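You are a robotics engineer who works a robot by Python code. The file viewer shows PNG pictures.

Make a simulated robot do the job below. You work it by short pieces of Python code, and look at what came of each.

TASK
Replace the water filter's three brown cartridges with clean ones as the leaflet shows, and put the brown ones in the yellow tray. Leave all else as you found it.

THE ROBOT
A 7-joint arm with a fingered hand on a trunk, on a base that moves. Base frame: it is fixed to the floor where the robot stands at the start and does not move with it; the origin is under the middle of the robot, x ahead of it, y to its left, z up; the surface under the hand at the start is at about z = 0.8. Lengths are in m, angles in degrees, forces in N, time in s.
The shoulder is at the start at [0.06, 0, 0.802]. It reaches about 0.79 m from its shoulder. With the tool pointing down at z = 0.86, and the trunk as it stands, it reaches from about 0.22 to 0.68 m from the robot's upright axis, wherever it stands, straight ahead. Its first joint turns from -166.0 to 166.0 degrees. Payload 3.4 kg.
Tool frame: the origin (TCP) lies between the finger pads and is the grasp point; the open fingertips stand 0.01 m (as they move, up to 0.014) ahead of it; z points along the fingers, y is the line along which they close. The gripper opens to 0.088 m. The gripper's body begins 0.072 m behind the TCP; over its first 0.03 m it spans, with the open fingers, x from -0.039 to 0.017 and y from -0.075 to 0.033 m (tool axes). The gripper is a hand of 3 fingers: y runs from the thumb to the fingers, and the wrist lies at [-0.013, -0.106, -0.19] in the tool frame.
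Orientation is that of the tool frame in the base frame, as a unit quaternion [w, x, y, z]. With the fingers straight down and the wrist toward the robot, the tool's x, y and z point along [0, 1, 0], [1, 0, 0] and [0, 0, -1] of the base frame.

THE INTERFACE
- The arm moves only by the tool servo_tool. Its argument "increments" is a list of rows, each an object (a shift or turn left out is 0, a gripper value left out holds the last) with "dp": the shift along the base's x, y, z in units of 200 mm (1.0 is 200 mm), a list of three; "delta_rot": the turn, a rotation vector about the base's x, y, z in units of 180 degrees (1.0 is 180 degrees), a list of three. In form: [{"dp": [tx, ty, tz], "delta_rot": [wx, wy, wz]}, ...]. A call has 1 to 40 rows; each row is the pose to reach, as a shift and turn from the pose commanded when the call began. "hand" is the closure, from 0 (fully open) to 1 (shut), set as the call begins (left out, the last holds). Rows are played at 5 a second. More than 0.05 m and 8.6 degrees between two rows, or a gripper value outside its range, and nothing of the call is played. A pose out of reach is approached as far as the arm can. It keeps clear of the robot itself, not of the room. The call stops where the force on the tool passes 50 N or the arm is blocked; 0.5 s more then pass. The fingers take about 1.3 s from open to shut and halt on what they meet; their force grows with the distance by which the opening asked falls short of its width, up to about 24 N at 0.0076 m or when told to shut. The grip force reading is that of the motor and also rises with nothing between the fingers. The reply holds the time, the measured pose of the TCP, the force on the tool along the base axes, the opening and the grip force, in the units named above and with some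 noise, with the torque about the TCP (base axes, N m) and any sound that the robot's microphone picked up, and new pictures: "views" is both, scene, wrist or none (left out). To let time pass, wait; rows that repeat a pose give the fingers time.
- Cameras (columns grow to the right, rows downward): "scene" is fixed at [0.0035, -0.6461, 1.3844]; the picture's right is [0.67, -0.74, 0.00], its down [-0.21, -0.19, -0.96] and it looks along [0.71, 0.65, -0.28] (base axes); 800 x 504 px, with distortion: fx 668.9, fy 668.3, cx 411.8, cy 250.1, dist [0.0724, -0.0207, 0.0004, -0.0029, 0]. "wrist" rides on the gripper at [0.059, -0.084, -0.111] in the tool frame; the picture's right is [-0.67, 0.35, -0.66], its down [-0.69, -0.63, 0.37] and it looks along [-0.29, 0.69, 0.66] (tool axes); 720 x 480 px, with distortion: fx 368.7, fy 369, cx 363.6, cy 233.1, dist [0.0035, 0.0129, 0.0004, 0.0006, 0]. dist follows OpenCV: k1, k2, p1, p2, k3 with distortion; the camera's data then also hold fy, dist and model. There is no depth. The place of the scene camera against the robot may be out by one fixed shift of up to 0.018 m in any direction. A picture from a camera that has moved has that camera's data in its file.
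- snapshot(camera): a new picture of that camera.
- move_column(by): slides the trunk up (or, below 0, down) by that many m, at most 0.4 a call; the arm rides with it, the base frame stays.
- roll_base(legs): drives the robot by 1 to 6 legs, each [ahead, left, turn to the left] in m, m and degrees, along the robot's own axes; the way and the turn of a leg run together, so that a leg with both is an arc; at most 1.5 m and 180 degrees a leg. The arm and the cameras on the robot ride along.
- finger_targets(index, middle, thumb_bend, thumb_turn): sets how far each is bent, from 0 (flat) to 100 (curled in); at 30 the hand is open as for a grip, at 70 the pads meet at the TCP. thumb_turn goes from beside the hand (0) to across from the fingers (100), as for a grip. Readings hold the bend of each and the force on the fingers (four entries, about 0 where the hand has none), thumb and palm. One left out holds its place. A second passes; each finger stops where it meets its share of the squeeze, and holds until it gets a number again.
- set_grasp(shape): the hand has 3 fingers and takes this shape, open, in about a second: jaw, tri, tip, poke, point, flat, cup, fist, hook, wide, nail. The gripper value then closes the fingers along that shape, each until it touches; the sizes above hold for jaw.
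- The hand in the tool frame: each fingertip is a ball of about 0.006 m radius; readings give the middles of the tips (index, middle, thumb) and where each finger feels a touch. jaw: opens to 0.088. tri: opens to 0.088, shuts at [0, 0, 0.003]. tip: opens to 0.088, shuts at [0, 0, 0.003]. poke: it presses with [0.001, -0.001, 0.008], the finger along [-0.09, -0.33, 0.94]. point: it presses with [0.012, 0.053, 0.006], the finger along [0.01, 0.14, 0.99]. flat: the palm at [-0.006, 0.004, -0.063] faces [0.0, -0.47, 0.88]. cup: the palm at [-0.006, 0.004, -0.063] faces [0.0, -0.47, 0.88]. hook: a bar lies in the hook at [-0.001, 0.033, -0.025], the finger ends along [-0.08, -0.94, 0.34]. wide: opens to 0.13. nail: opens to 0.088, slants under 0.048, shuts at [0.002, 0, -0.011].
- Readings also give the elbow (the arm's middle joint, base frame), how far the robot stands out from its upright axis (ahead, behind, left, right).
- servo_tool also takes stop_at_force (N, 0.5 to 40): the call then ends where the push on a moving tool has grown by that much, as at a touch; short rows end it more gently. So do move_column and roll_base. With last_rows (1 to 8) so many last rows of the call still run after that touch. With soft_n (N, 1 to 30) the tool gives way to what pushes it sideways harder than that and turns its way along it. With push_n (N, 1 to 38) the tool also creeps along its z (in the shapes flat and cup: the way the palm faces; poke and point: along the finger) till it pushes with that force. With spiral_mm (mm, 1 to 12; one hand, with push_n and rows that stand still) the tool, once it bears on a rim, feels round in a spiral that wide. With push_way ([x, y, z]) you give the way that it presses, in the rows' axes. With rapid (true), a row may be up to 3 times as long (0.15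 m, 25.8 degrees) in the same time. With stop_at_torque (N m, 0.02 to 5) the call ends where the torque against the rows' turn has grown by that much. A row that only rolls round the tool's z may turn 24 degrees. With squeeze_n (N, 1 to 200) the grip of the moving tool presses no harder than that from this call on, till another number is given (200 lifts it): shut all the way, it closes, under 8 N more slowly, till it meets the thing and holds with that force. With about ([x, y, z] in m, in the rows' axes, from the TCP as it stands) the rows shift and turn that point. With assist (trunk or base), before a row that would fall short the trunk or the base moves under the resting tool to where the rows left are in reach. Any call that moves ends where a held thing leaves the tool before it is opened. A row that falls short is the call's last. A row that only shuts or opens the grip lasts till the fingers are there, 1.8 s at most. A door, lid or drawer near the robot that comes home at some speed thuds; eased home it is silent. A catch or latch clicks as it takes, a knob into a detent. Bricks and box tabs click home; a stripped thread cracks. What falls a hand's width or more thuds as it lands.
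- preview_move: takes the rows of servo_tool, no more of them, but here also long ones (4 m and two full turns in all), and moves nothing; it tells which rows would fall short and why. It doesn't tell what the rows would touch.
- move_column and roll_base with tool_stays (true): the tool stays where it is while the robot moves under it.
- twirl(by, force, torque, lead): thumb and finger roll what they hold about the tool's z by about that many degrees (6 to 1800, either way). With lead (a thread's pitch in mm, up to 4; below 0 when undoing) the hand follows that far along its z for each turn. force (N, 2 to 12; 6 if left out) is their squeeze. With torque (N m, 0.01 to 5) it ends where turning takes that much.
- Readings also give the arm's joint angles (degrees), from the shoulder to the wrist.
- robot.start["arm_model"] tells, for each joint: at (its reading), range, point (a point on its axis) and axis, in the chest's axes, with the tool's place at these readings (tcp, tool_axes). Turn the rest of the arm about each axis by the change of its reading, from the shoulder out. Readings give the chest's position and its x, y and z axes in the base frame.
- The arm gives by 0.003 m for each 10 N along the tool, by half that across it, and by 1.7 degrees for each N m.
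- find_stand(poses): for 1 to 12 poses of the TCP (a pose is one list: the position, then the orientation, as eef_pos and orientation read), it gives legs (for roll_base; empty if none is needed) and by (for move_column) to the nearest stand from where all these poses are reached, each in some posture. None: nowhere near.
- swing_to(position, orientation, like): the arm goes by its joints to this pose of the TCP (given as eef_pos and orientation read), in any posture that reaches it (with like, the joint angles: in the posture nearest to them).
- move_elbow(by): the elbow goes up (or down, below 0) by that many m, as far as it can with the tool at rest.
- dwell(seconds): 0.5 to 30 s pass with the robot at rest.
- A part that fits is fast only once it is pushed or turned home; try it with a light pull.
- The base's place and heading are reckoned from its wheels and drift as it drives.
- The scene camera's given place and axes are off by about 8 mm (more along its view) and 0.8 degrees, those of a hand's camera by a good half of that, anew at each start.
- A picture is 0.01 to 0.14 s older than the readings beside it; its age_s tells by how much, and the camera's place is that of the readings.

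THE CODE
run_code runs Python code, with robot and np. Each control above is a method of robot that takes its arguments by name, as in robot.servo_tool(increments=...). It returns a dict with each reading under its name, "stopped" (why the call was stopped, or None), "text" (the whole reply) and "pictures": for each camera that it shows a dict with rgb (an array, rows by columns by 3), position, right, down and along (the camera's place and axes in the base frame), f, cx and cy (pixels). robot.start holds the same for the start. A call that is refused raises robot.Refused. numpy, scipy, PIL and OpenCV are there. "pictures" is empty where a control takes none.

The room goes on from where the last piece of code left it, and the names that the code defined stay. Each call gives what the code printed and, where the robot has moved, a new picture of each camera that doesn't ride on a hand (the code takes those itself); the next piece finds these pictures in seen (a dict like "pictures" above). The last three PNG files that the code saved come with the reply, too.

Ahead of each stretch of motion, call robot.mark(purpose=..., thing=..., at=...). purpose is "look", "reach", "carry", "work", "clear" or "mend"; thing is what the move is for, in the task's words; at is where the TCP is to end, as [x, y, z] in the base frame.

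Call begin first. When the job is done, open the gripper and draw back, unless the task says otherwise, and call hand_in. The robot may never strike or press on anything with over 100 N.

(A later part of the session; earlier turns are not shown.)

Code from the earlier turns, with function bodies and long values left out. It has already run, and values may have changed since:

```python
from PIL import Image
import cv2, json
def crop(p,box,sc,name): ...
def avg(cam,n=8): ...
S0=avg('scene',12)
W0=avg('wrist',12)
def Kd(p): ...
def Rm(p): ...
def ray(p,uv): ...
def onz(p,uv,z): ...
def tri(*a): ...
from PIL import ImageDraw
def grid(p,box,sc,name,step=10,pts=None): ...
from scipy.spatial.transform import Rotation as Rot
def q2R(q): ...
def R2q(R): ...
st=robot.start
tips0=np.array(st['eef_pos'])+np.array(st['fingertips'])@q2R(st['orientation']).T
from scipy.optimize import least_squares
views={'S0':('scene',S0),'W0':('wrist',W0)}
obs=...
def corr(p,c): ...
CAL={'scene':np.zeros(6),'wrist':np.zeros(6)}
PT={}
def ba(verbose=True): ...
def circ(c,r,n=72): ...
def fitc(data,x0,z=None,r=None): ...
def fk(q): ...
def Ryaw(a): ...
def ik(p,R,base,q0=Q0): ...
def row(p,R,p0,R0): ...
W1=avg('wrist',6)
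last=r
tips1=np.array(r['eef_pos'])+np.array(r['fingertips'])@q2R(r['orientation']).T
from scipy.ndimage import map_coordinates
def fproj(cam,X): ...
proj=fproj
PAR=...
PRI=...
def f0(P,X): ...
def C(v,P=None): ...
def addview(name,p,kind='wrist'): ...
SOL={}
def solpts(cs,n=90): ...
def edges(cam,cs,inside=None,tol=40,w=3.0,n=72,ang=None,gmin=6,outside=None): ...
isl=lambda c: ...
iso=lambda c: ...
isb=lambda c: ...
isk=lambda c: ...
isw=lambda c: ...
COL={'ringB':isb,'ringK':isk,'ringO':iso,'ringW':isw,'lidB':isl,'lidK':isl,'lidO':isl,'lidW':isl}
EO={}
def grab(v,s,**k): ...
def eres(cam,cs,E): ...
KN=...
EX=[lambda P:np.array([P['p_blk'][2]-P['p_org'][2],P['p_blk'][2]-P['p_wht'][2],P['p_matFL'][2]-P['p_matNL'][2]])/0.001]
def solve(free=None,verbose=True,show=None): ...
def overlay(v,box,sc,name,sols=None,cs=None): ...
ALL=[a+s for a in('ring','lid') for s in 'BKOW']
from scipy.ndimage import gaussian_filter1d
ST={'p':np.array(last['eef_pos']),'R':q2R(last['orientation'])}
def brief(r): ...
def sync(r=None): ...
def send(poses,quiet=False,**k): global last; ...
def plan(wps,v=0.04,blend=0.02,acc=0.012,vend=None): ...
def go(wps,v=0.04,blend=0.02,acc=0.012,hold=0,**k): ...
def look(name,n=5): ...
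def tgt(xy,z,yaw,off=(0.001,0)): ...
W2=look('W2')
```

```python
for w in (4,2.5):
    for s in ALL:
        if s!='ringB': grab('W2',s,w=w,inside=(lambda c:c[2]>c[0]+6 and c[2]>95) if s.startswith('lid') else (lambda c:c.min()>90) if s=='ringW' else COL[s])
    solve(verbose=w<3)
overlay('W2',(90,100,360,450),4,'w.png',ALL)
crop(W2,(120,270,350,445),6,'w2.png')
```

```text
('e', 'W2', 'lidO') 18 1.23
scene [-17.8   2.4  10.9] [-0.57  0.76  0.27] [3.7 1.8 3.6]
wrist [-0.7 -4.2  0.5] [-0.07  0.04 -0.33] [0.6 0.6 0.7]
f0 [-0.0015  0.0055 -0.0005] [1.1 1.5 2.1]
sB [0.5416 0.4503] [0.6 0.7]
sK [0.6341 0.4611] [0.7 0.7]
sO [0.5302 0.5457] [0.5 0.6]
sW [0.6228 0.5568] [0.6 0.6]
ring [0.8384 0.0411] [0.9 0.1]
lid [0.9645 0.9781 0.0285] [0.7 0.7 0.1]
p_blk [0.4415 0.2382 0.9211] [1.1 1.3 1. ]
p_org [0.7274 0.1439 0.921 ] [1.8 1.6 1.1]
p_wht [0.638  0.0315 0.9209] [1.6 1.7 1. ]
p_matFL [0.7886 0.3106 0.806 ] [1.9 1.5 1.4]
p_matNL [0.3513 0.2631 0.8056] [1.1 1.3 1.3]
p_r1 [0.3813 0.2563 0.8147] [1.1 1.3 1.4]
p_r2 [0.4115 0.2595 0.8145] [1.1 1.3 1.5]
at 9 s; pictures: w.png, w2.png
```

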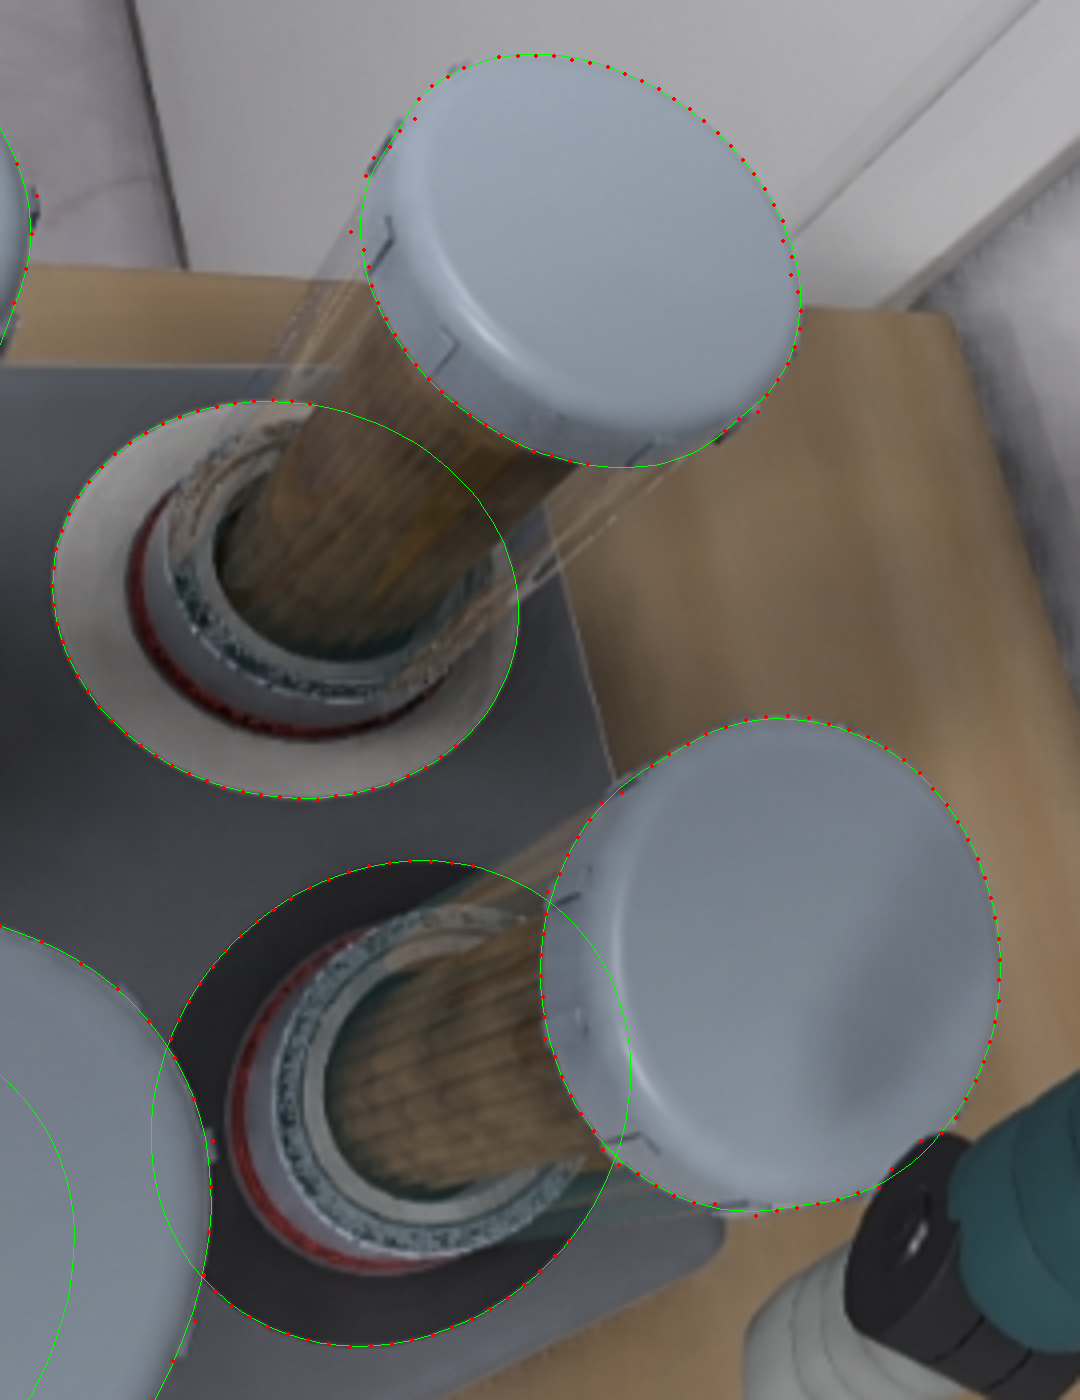

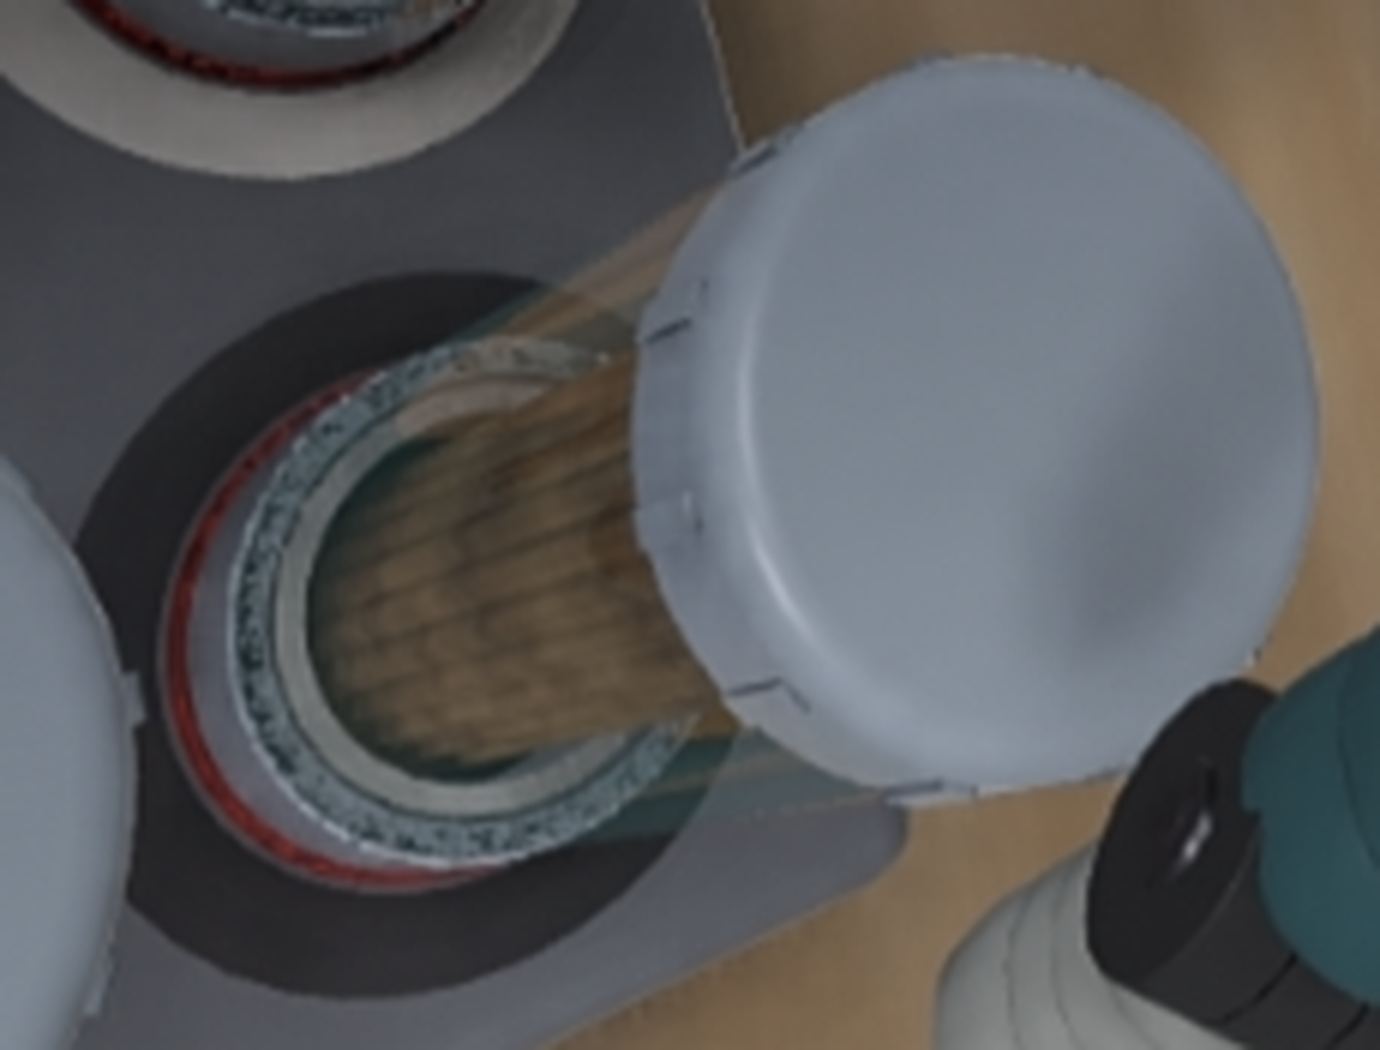

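```python
def tcp_from(p):
    # TCP pose that belongs to a wrist picture
    Rc=Rm(p); R=Rc.T@MR; U,_,Vt=np.linalg.svd(R); R=U@Vt
    return np.array(p['position'])-R@MP,R
Rt=q2R(last['orientation']); 
MR=np.mean([Rm(W)@q2R(q) for W,q in ((W0,st['orientation']),(W2,last['orientation']))],0)
MP=np.mean([q2R(q).T@(W['position']-np.array(e)) for W,q,e in ((W0,st['orientation'],st['eef_pos']),(W2,last['orientation'],last['eef_pos']))],0)
print(MR.round(4),MP,tcp_from(W2)[0],last['eef_pos'])
print([ (robot.snapshot(camera='wrist')['pictures']['wrist']['position']) for _ in range(3)])
sync()
r=go([(tgt(PAR['sK'],0.963,45),45)],v=0.025)
r=send([(ST['p'],ST['R'])]*2,hand=1.0)
print(r['text'])
W3=look('W3'); crop(W3,(150,100,550,480),3,'w.png')
```

```text
[[-0.6687  0.3468 -0.6577]
 [-0.6861 -0.6289  0.3657]
 [-0.2868  0.6958  0.6585]] [ 0.05822295 -0.0851548  -0.11062045] [0.63502145 0.46210609 1.02306868] [0.6353, 0.4633, 1.0232]
[array([0.5341, 0.443 , 1.1341]), array([0.5341, 0.443 , 1.1341]), array([0.5341, 0.443 , 1.1341])]
{'time_s': 10.7, 'stopped': None, 'eef_pos': [0.6326, 0.4588, 0.9655], 'ft_force': [-1.0, -0.4, 0.3], 'moment': [0.05, -0.02, 0.0], 'gripper_width': 0.0877, 'gripper_force': 0.1, 'finger forces': [0.0, 0.0, 0.0, 0.1, 0.1, 0.0], 'joint angles': [-6.6, 34.1, 4.5, 77.5, 27.7, 40.6, -51.5]} yaw 45.1 z [-0.004  0.002 -1.   ]
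   > joints allow a turn about the tool's z of: [120.0, -50.0]
{'time_s': 12.9, 'stopped': None, 'eef_pos': [0.6326, 0.4589, 0.9653], 'ft_force': [0.1, 0.5, 0.4], 'moment': [-0.04, 0.03, 0.0], 'gripper_width': 0.0448, 'gripper_force': 24.0, 'finger forces': [15.8, 7.9, 0.0, 0.0, 23.9, 0.0], 'joint angles': [-6.6, 34.0, 4.5, 77.6, 27.7, 40.5, -51.5]} yaw 45.1 z [-0.003 -0.001 -1.   ]
   > mean force: [0.3, 0.34, -0.08]
   > touch: [[0.0049, 0.0302, 0.0034], [-0.0079, 0.0267, 0.0025], [0.0, -0.026, 0.0013]]
   > joints allow a turn about the tool's z of: [120.0, -50.0]
time_s: 12.9
eef_pos: [0.6326, 0.4589, 0.9653]
orientation: [-0.001, 0.382, 0.924, -0.001]
ft_force: [0.1, 0.5, 0.4]
mean force: [0.3, 0.34, -0.08]
moment: [-0.04, 0.03, 0.0]
gripper_width: 0.0448
gripper_force: 24.0
shape: jaw
bend: [46.0, 48.0, 53.0, 100.0]
finger forces: [15.8, 7.9, 0.0, 0.0, 23.9, 0.0]
fingertips: [[0.0043, 0.0318, 0.0035], [-0.011, 0.03, 0.0031], [0.0003, -0.0289, 0.0033]]
touch: [[0.0049, 0.0302, 0.0034], [-0.0079, 0.0267, 0.0025], [0.0, -0.026, 0.0013]]
joint angles: [-6.6, 34.0, 4.5, 77.6, 27.7, 40.5, -51.5]
elbow: [0.2736, 0.3139, 1.2369]
joints allow a turn about the tool's z of: [120.0, -50.0]
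trunk travel left (down, up): [-0.515, 0.075]
robot x, y, heading: [0.0392, 0.2912, 0.5]
stands out: [0.649, 0.252, 0.276, 0.247]
chest position: [0.04, 0.2887, 1.0409]
chest axes: [[0.9999, 0.0129, -0.0001], [-0.0129, 0.9999, -0.0008], [0.0, 0.0008, 1.0]]
at 13 s; pictures: scene, w.png
```

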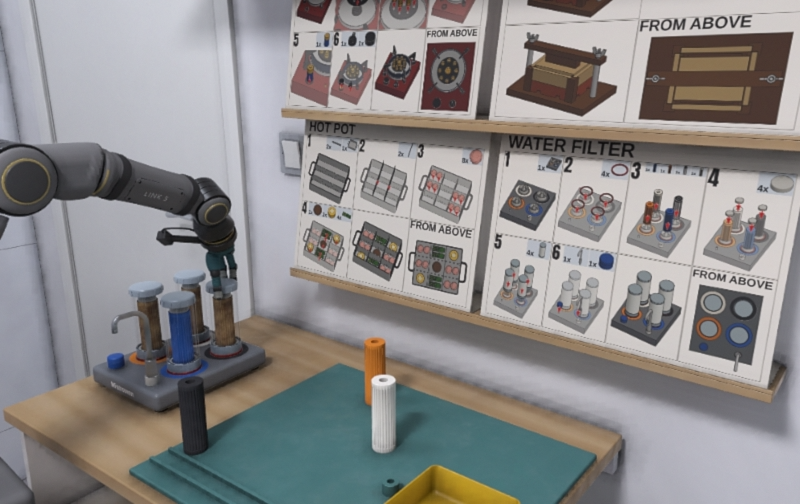

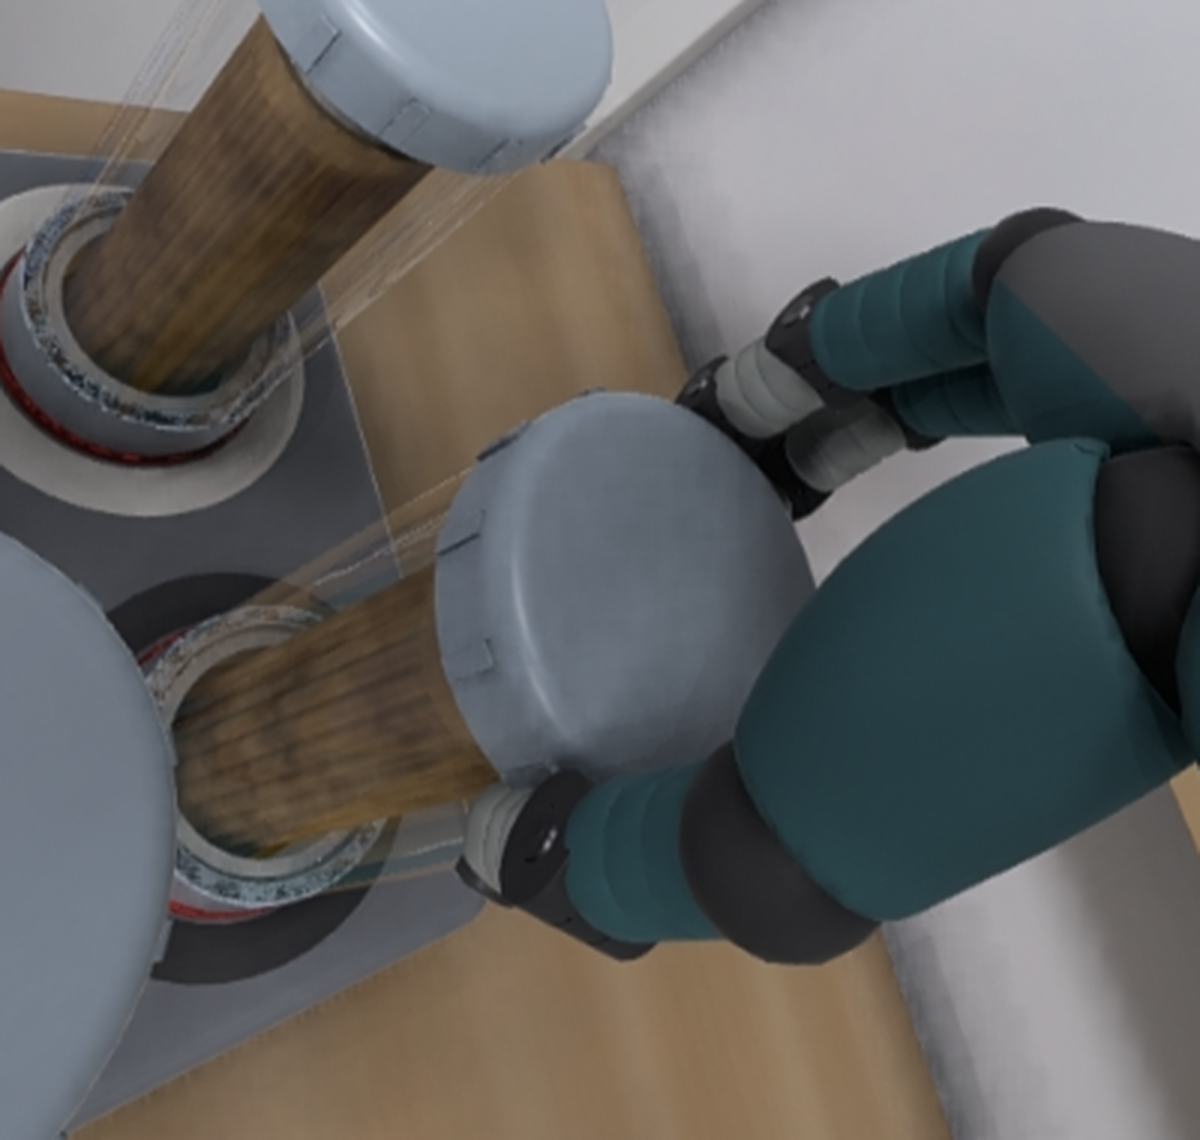

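```python
robot.mark(purpose='work',thing='housing of the black seat',at=[0.633,0.459,0.985])
p0=ST['p'].copy();R0=ST['R']
r=send([(p0+[0,0,0.002*i],R0) for i in range(1,11)],stop_at_force=14)
print(r['fingertips'])
W4=look('W4'); crop(W4,(100,100,500,480),3,'w.png')
```

```text
{'time_s': 14.5, 'stopped': "stopped in row 5: the force on the tool changed by as much as was asked; the commanded pose now lies on the row's line, as far along as the tool got", 'eef_pos': [0.6327, 0.4604, 0.9663], 'ft_force': [-2.5, -2.1, -4.6], 'moment': [-0.06, 0.09, -0.02], 'gripper_width': 0.0424, 'gripper_force': 23.9, 'finger forces': [14.3, 7.2, 0.0, 0.0, 24.6, 0.1], 'joint angles': [-6.6, 34.2, 4.5, 77.3, 27.6, 40.6, -51.3]} yaw 45.1 z [-0.004  0.002 -1.   ]
   > touch: [[0.0051, 0.0292, 0.0027], [-0.0077, 0.0272, 0.0027], [0.0001, -0.0276, 0.0015]]
   > joints allow a turn about the tool's z of: [110.0, -50.0]
   > stopped in row 5: the force on the tool changed by as much as was asked; the commanded pose now lies on the row's line, as far along as the tool got
[[0.0043, 0.0318, 0.0035], [-0.011, 0.03, 0.0031], [-0.0002, -0.0305, 0.003]]
at 14 s; pictures: scene, w.png
```

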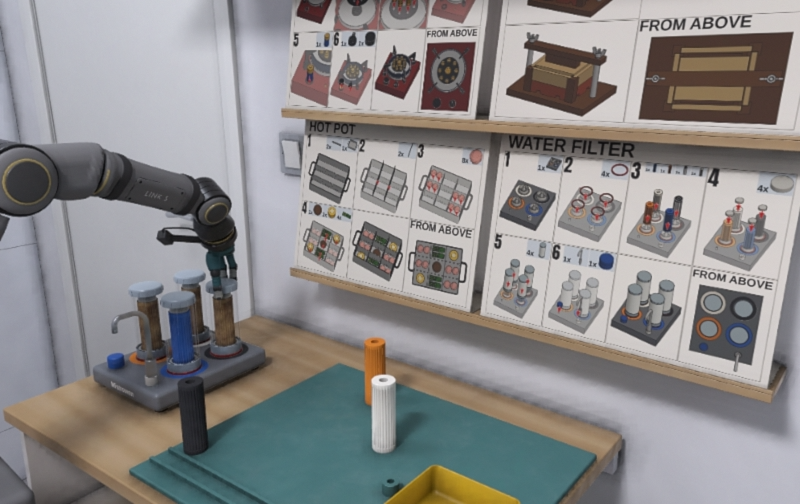

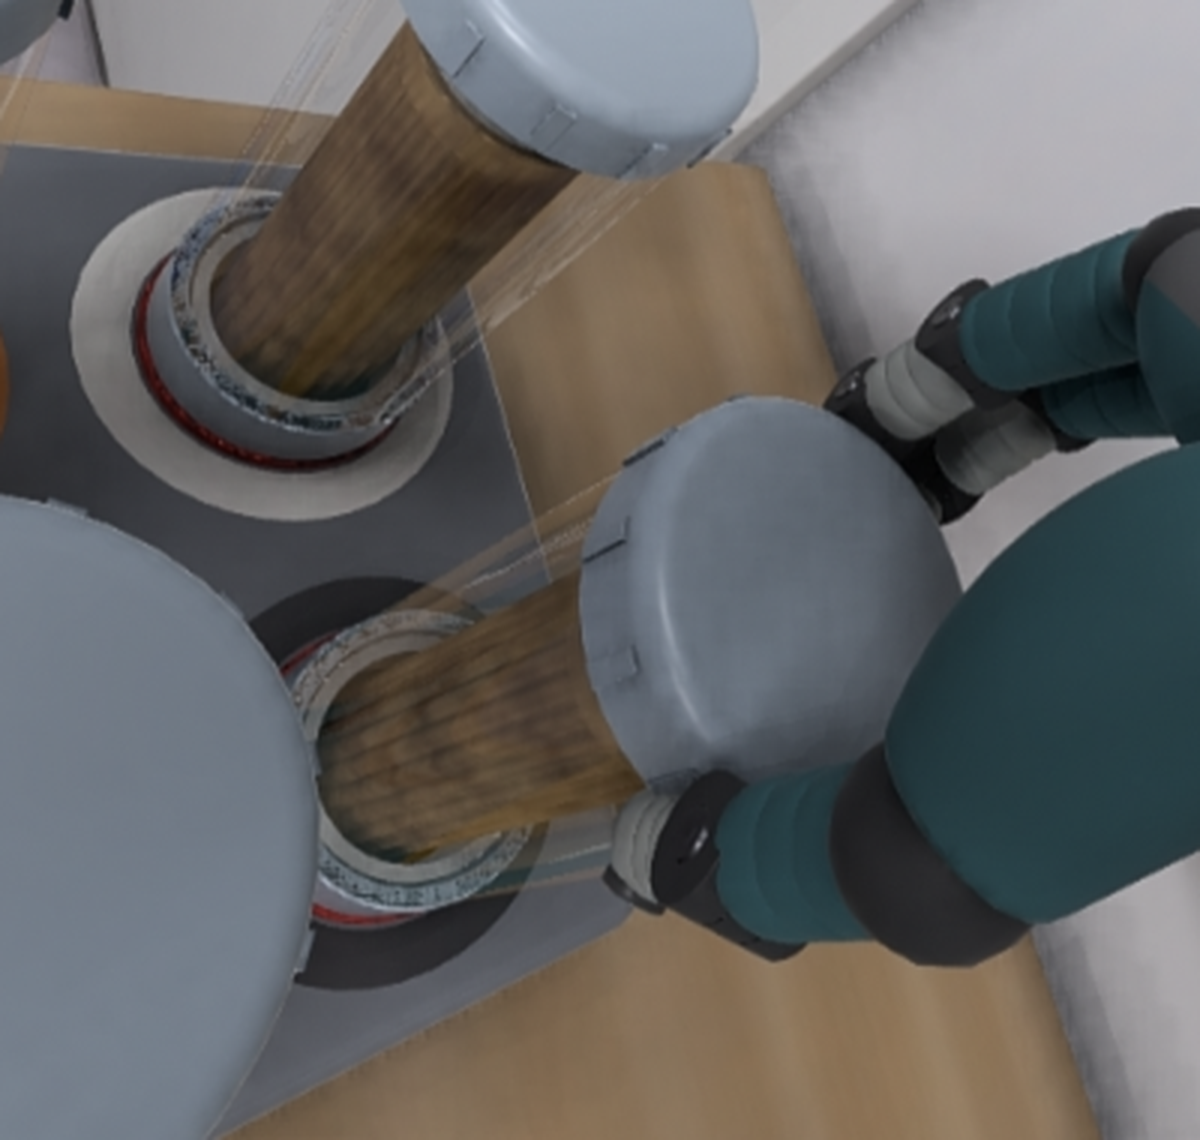

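```python
p0=ST['p'].copy();R0=ST['R']
def Rz(a): return Rot.from_euler('z',a,degrees=True).as_matrix()
r=send([(p0,Rz(3*i)@R0) for i in range(1,12)],stop_at_torque=0.6)
print(r['fingertips'])
W5=look('W5'); crop(W5,(50,50,500,480),2.8,'w.png')
```

```text
{'time_s': 17.0, 'stopped': None, 'eef_pos': [0.6351, 0.4611, 0.9665], 'ft_force': [-1.4, -1.7, 1.2], 'moment': [-0.01, 0.01, -0.01], 'gripper_width': 0.0424, 'gripper_force': 24.2, 'finger forces': [14.3, 7.7, 0.0, 0.1, 23.9, 0.0], 'joint angles': [0.4, 49.0, 13.7, 53.8, 26.4, 66.1, -78.3]} yaw 77.9 z [ 0.006 -0.003 -1.   ]
   > touch: [[0.0053, 0.0281, 0.0024], [-0.0077, 0.0269, 0.0025], [-0.0011, -0.0274, 0.0026]]
   > joints allow a turn about the tool's z of: [150.0, -10.0]
[[0.0045, 0.0318, 0.0035], [-0.0081, 0.0292, 0.003], [-0.0011, -0.0292, 0.0032]]
at 17 s; pictures: scene, w.png
```

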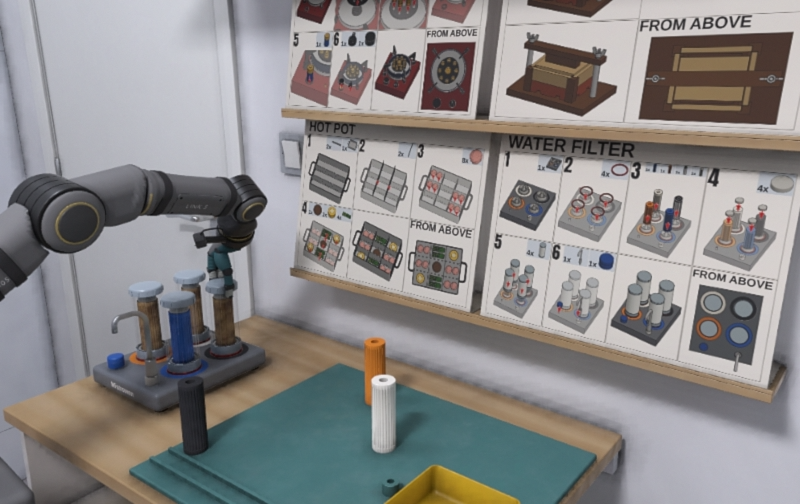

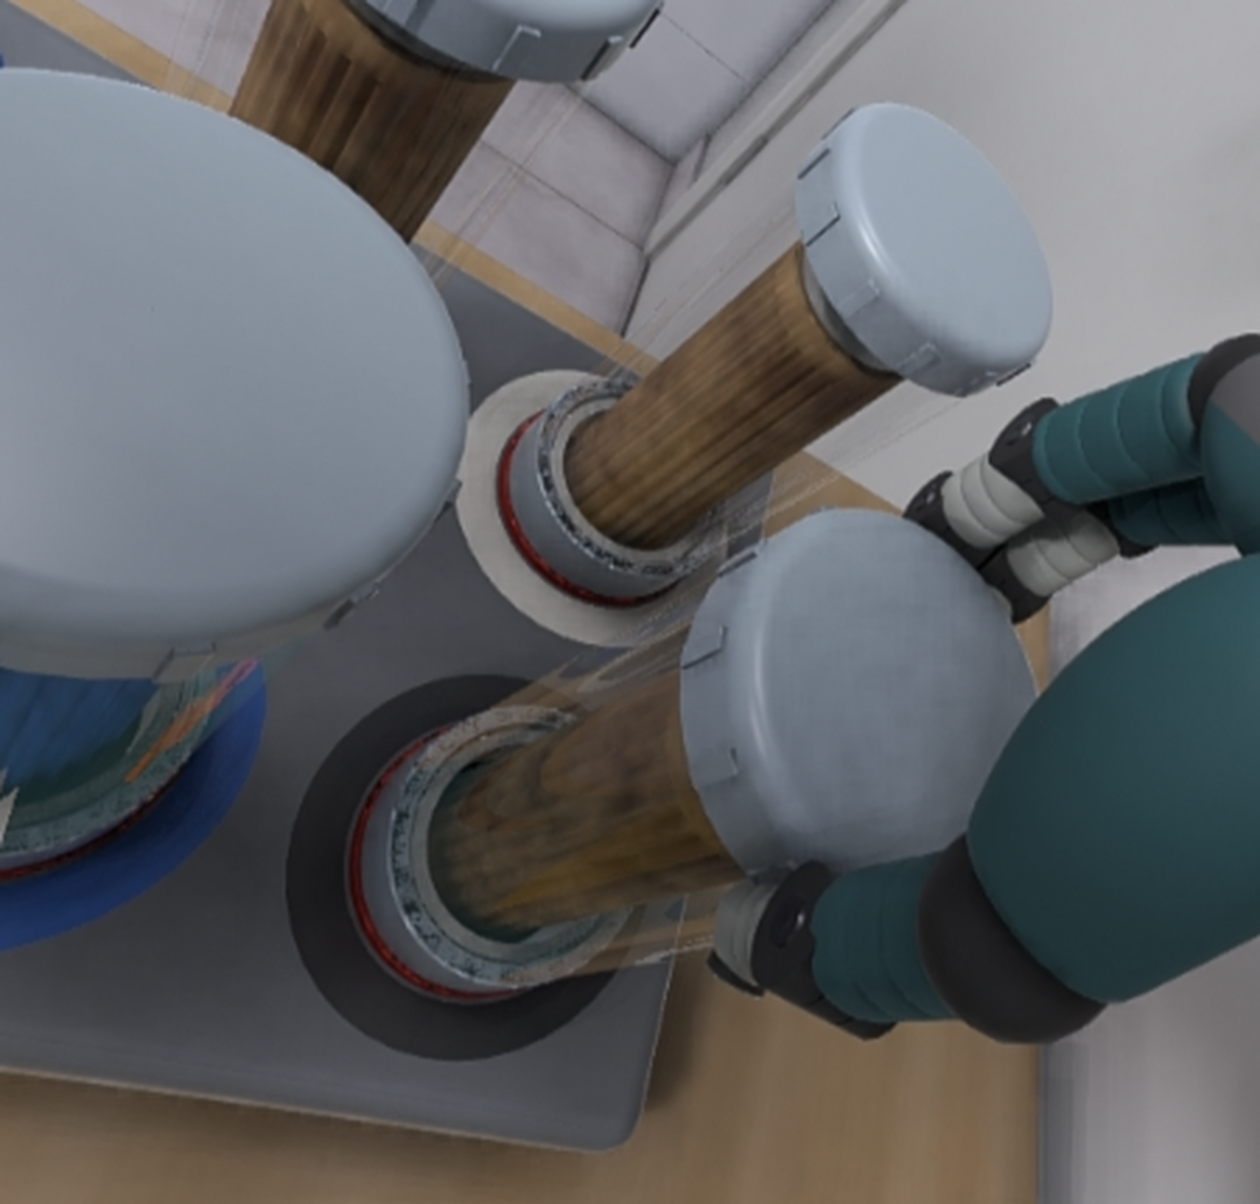

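```python
p0=ST['p'].copy();R0=ST['R']
r=send([(p0+[0,0,0.003*i],R0) for i in range(1,9)],stop_at_force=12)
print(r['fingertips'])
W6=look('W6'); crop(W6,(50,50,500,480),2.8,'w.png')
```

```text
{'time_s': 18.4, 'stopped': "stopped in row 4: the force on the tool changed by as much as was asked; the commanded pose now lies on the row's line, as far along as the tool got", 'eef_pos': [0.6352, 0.4606, 0.9669], 'ft_force': [-0.4, 0.1, -4.0], 'moment': [0.07, -0.02, 0.03], 'gripper_width': 0.0418, 'gripper_force': 23.9, 'finger forces': [15.4, 8.1, 0.0, 0.0, 24.8, 0.0], 'joint angles': [0.6, 49.0, 13.8, 53.9, 26.4, 66.3, -78.5]} yaw 78.1 z [ 0.006 -0.001 -1.   ]
   > touch: [[0.0059, 0.0291, 0.0024], [-0.0075, 0.0272, 0.0038], [0.0002, -0.0255, 0.0025]]
   > joints allow a turn about the tool's z of: [150.0, -10.0]
   > stopped in row 4: the force on the tool changed by as much as was asked; the commanded pose now lies on the row's line, as far along as the tool got
[[0.0058, 0.0305, 0.0041], [-0.0088, 0.0298, 0.0043], [0.0003, -0.0287, 0.0034]]
at 18 s; pictures: scene, w.png
```

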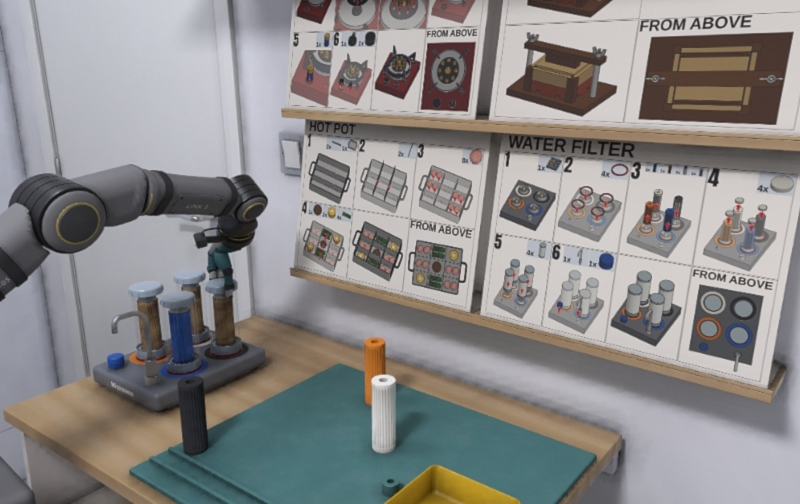

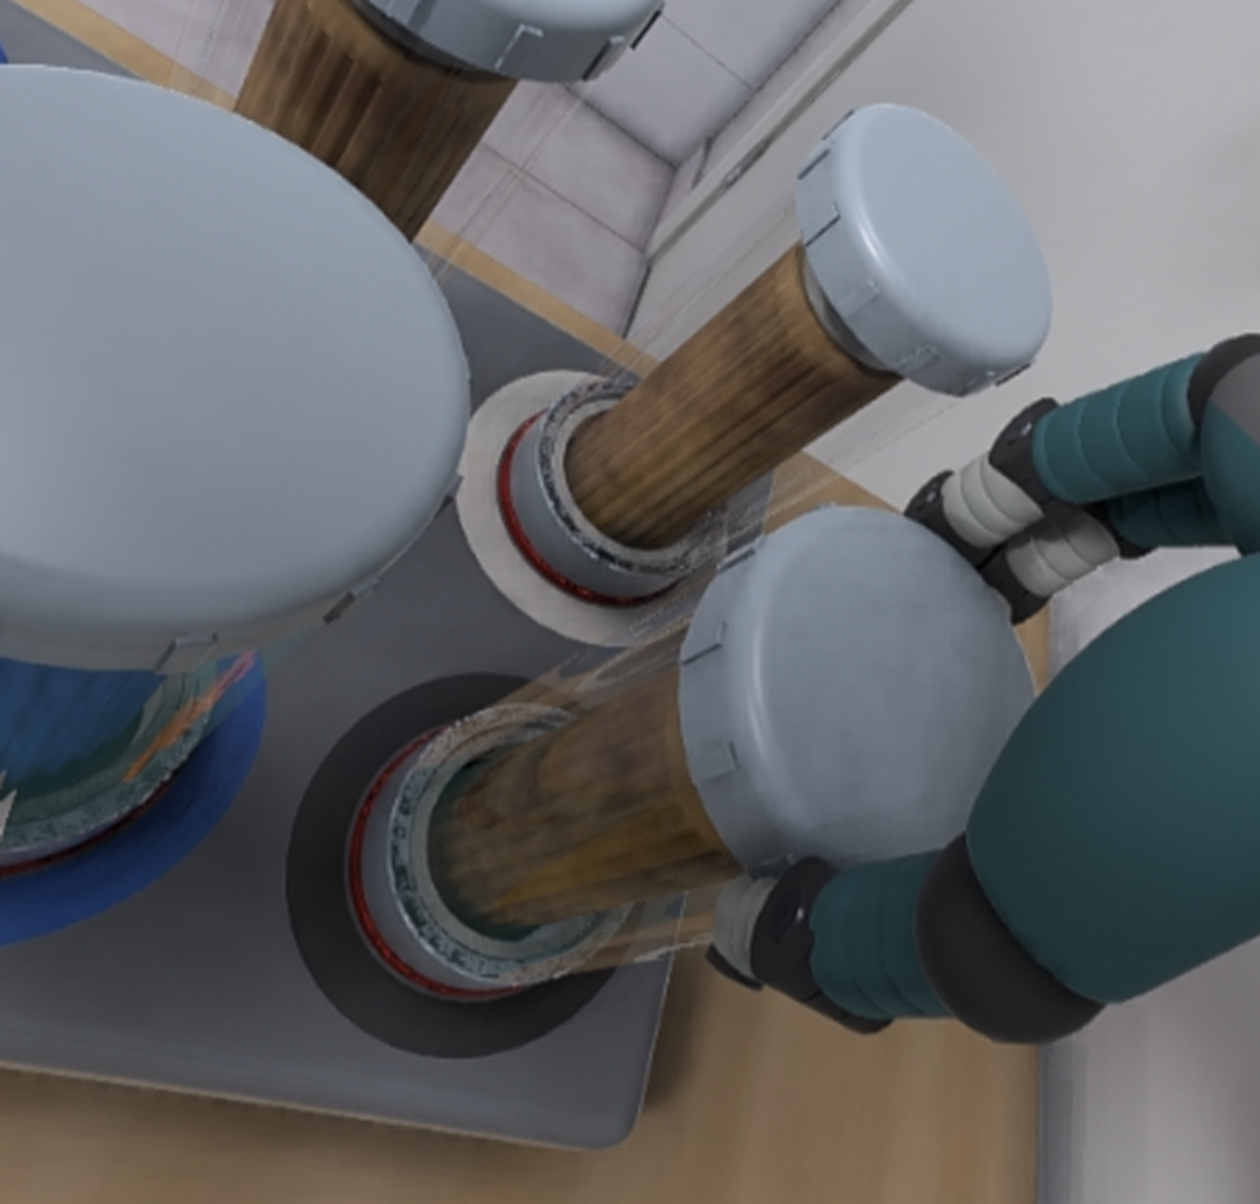

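```python
S2=avg('scene',24)
def shift(a,b,box):
    A=cv2.cvtColor(a['rgb'],cv2.COLOR_RGB2GRAY).astype(np.float32);B=cv2.cvtColor(b['rgb'],cv2.COLOR_RGB2GRAY).astype(np.float32)
    x0,y0,x1,y1=box; yy,xx=np.mgrid[y0:y1,x0:x1]
    def f(p): return (p[2]*map_coordinates(B,[yy+p[1],xx+p[0]],order=3)+p[3]-A[y0:y1,x0:x1]).ravel()
    return least_squares(f,[0.01,0.01,1,0],diff_step=None,jac='3-point').x.round(2)
ims=[Image.fromarray(s['rgb']).crop((200,270,255,365)).resize((550,950),Image.BICUBIC) for s in (S0,S2)]
im=Image.new('RGB',(1100,950));im.paste(ims[0],(0,0));im.paste(ims[1],(550,0));im.save('s.png')
for n,b in dict(foot=(212,342,240,351),oring=(214,352,238,358),bluefoot=(168,360,200,369),baseedge=(240,340,268,366)).items(): print(n,shift(S0,S2,b))
crop(S2,(480,230,620,345),9,'leaf.png')
crop(S2,(285,0,800,130),3,'leaf2.png')
```

```text
foot [-0.16 -0.08  0.71 29.62]
oring [ 1.5  -0.61  1.1   1.09]
bluefoot [ 0.19  0.02  1.03 19.21]
baseedge [  0.37  -0.03   1.17 -13.  ]
at 18 s; pictures: s.png, leaf.png, leaf2.png
```

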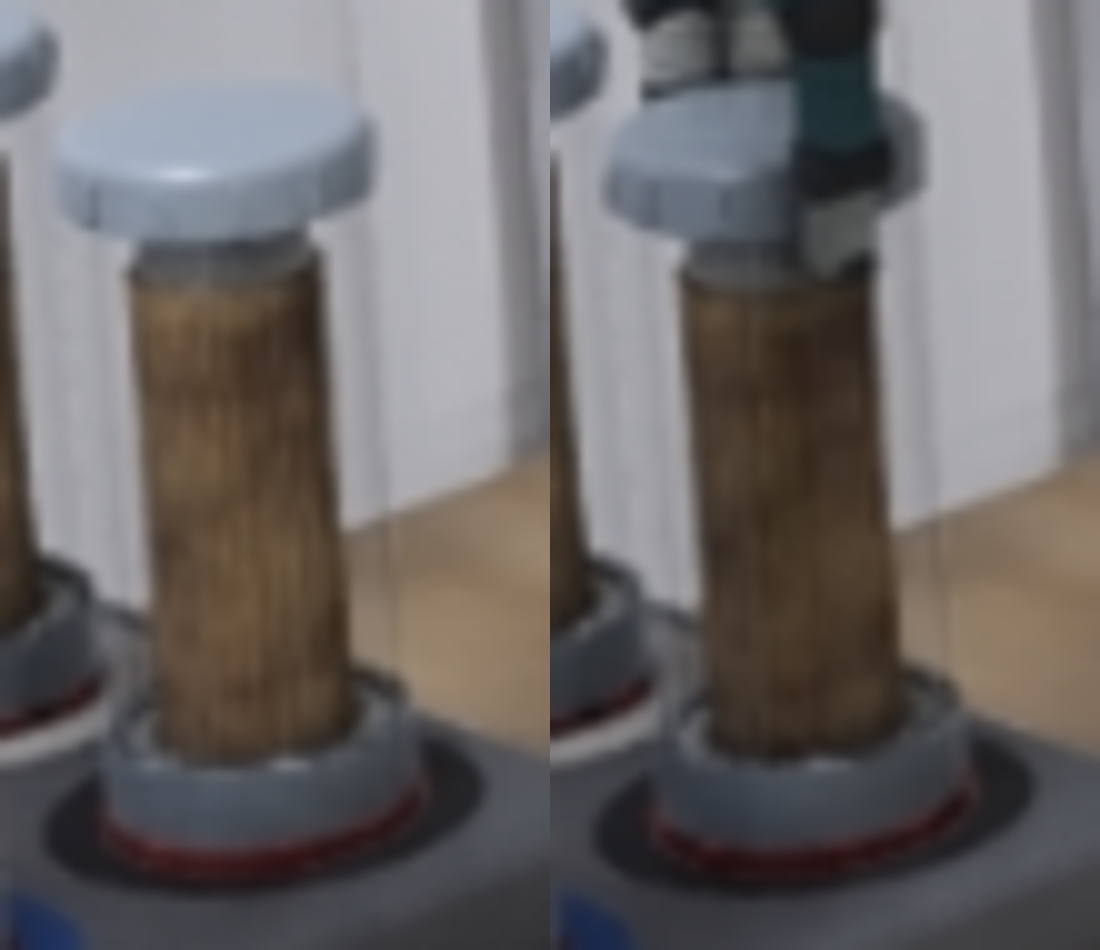

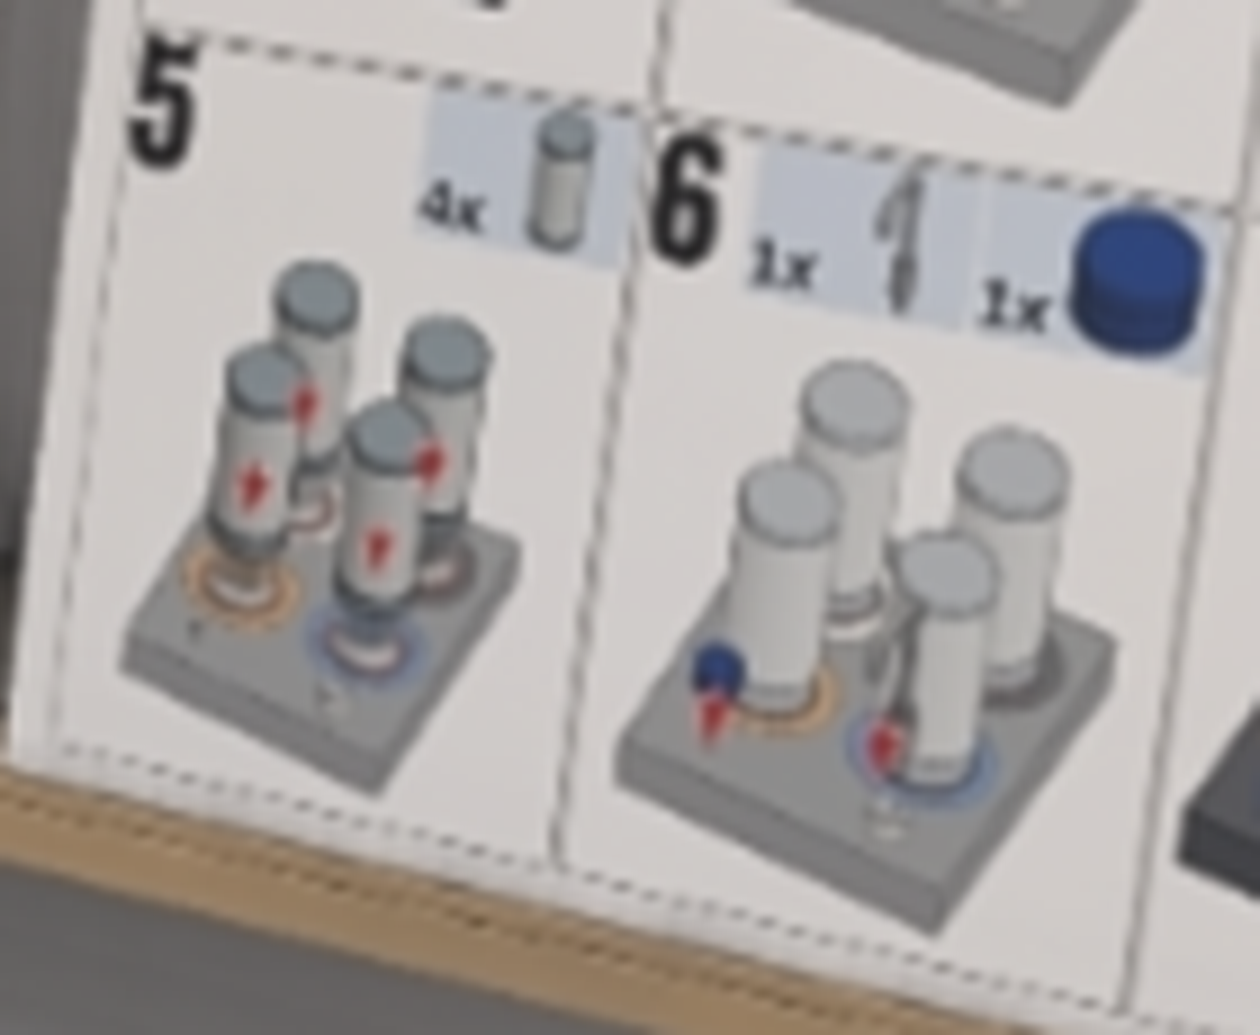

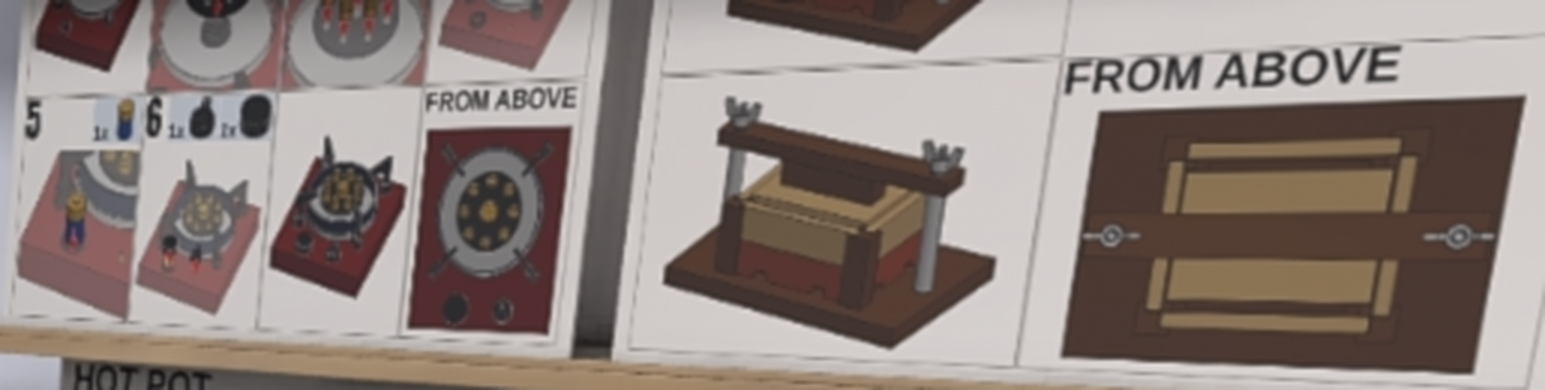

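```python
def send(poses,quiet=False,**k):
    global last
    rows=[row(p,R,ST['p'],ST['R']) for p,R in poses]
    P=np.array([ST['p']]+[p for p,R in poses]);Rs=[ST['R']]+[R for p,R in poses]
    r=robot.servo_tool(increments=rows,**k); last=r
    m=np.array(r['eef_pos']);Rm_=q2R(r['orientation'])
    if r['stopped']:
        best=None
        for i in range(len(poses)):
            dr=Rot.from_matrix(Rs[i+1]@Rs[i].T).as_rotvec()
            for t in np.linspace(0,1,21):
                p=P[i]+t*(P[i+1]-P[i]);R=Rot.from_rotvec(dr*t).as_matrix()@Rs[i]
                e=np.linalg.norm(p-m)**2+(0.1*Rot.from_matrix(R@Rm_.T).magnitude())**2
                if best is None or e<best[0]:best=(e,p,R)
        ST['p'],ST['R']=best[1],best[2]
        if best[0]>0.006**2: sync(r)
    else:
        ST['p']=np.array(poses[-1][0],float);ST['R']=poses[-1][1]
        if 'push_n' in k: ST['p'][2]=m[2]
    if not quiet: brief(r)
    return r
ST['p']=np.array([0.6334,0.461,0.9675]);ST['R']=Ryaw(78)
def spin(a1,step=10,dz=0,dxy=(0,0)):
    a0=np.degrees(np.arctan2(ST['R'][1,1],ST['R'][0,1])); n=int(np.ceil(abs(a1-a0)/step*1.25))+1
    u=np.linspace(0,1,n+1)[1:]; tr=0.2
    s=np.where(u<tr,u*u/(2*tr*(1-tr)),np.where(u>1-tr,1-(1-u)**2/(2*tr*(1-tr)),(u-tr/2)/(1-tr)))
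    return [(ST['p']+np.r_[dxy,dz]*t,Rz((a1-a0)*t)@ST['R']) for t in s]
ps=spin(-30,dz=-0.003)
print(robot.preview_move(increments=[row(p,R,ST['p'],ST['R']) for p,R in ps])['text'])
r=send([(ST['p'],ST['R'])]+ps,hand=0.17)
W7=look('W7'); overlay('W7',(0,0,720,480),2,'w.png',ALL)
```

```text
every row is in reach
fingertips at the last pose, as now bent (base frame): [[0.665, 0.45, 0.961], [0.655, 0.438, 0.961], [0.609, 0.475, 0.962]]
{'time_s': 24.2, 'stopped': None, 'eef_pos': [0.6343, 0.4602, 0.9643], 'ft_force': [-0.9, 0.4, 0.5], 'moment': [-0.06, 0.0, 0.03], 'gripper_width': 0.0731, 'gripper_force': 0.1, 'finger forces': [0.0, 0.0, 0.0, 0.0, 0.0, 0.0], 'joint angles': [-53.7, 44.3, -45.6, 74.1, 0.5, 48.0, 54.6]} yaw -30.2 z [ 0.004 -0.002 -1.   ]
   > joints allow a turn about the tool's z of: [40.0, -120.0]
at 24 s; pictures: scene, w.png
```

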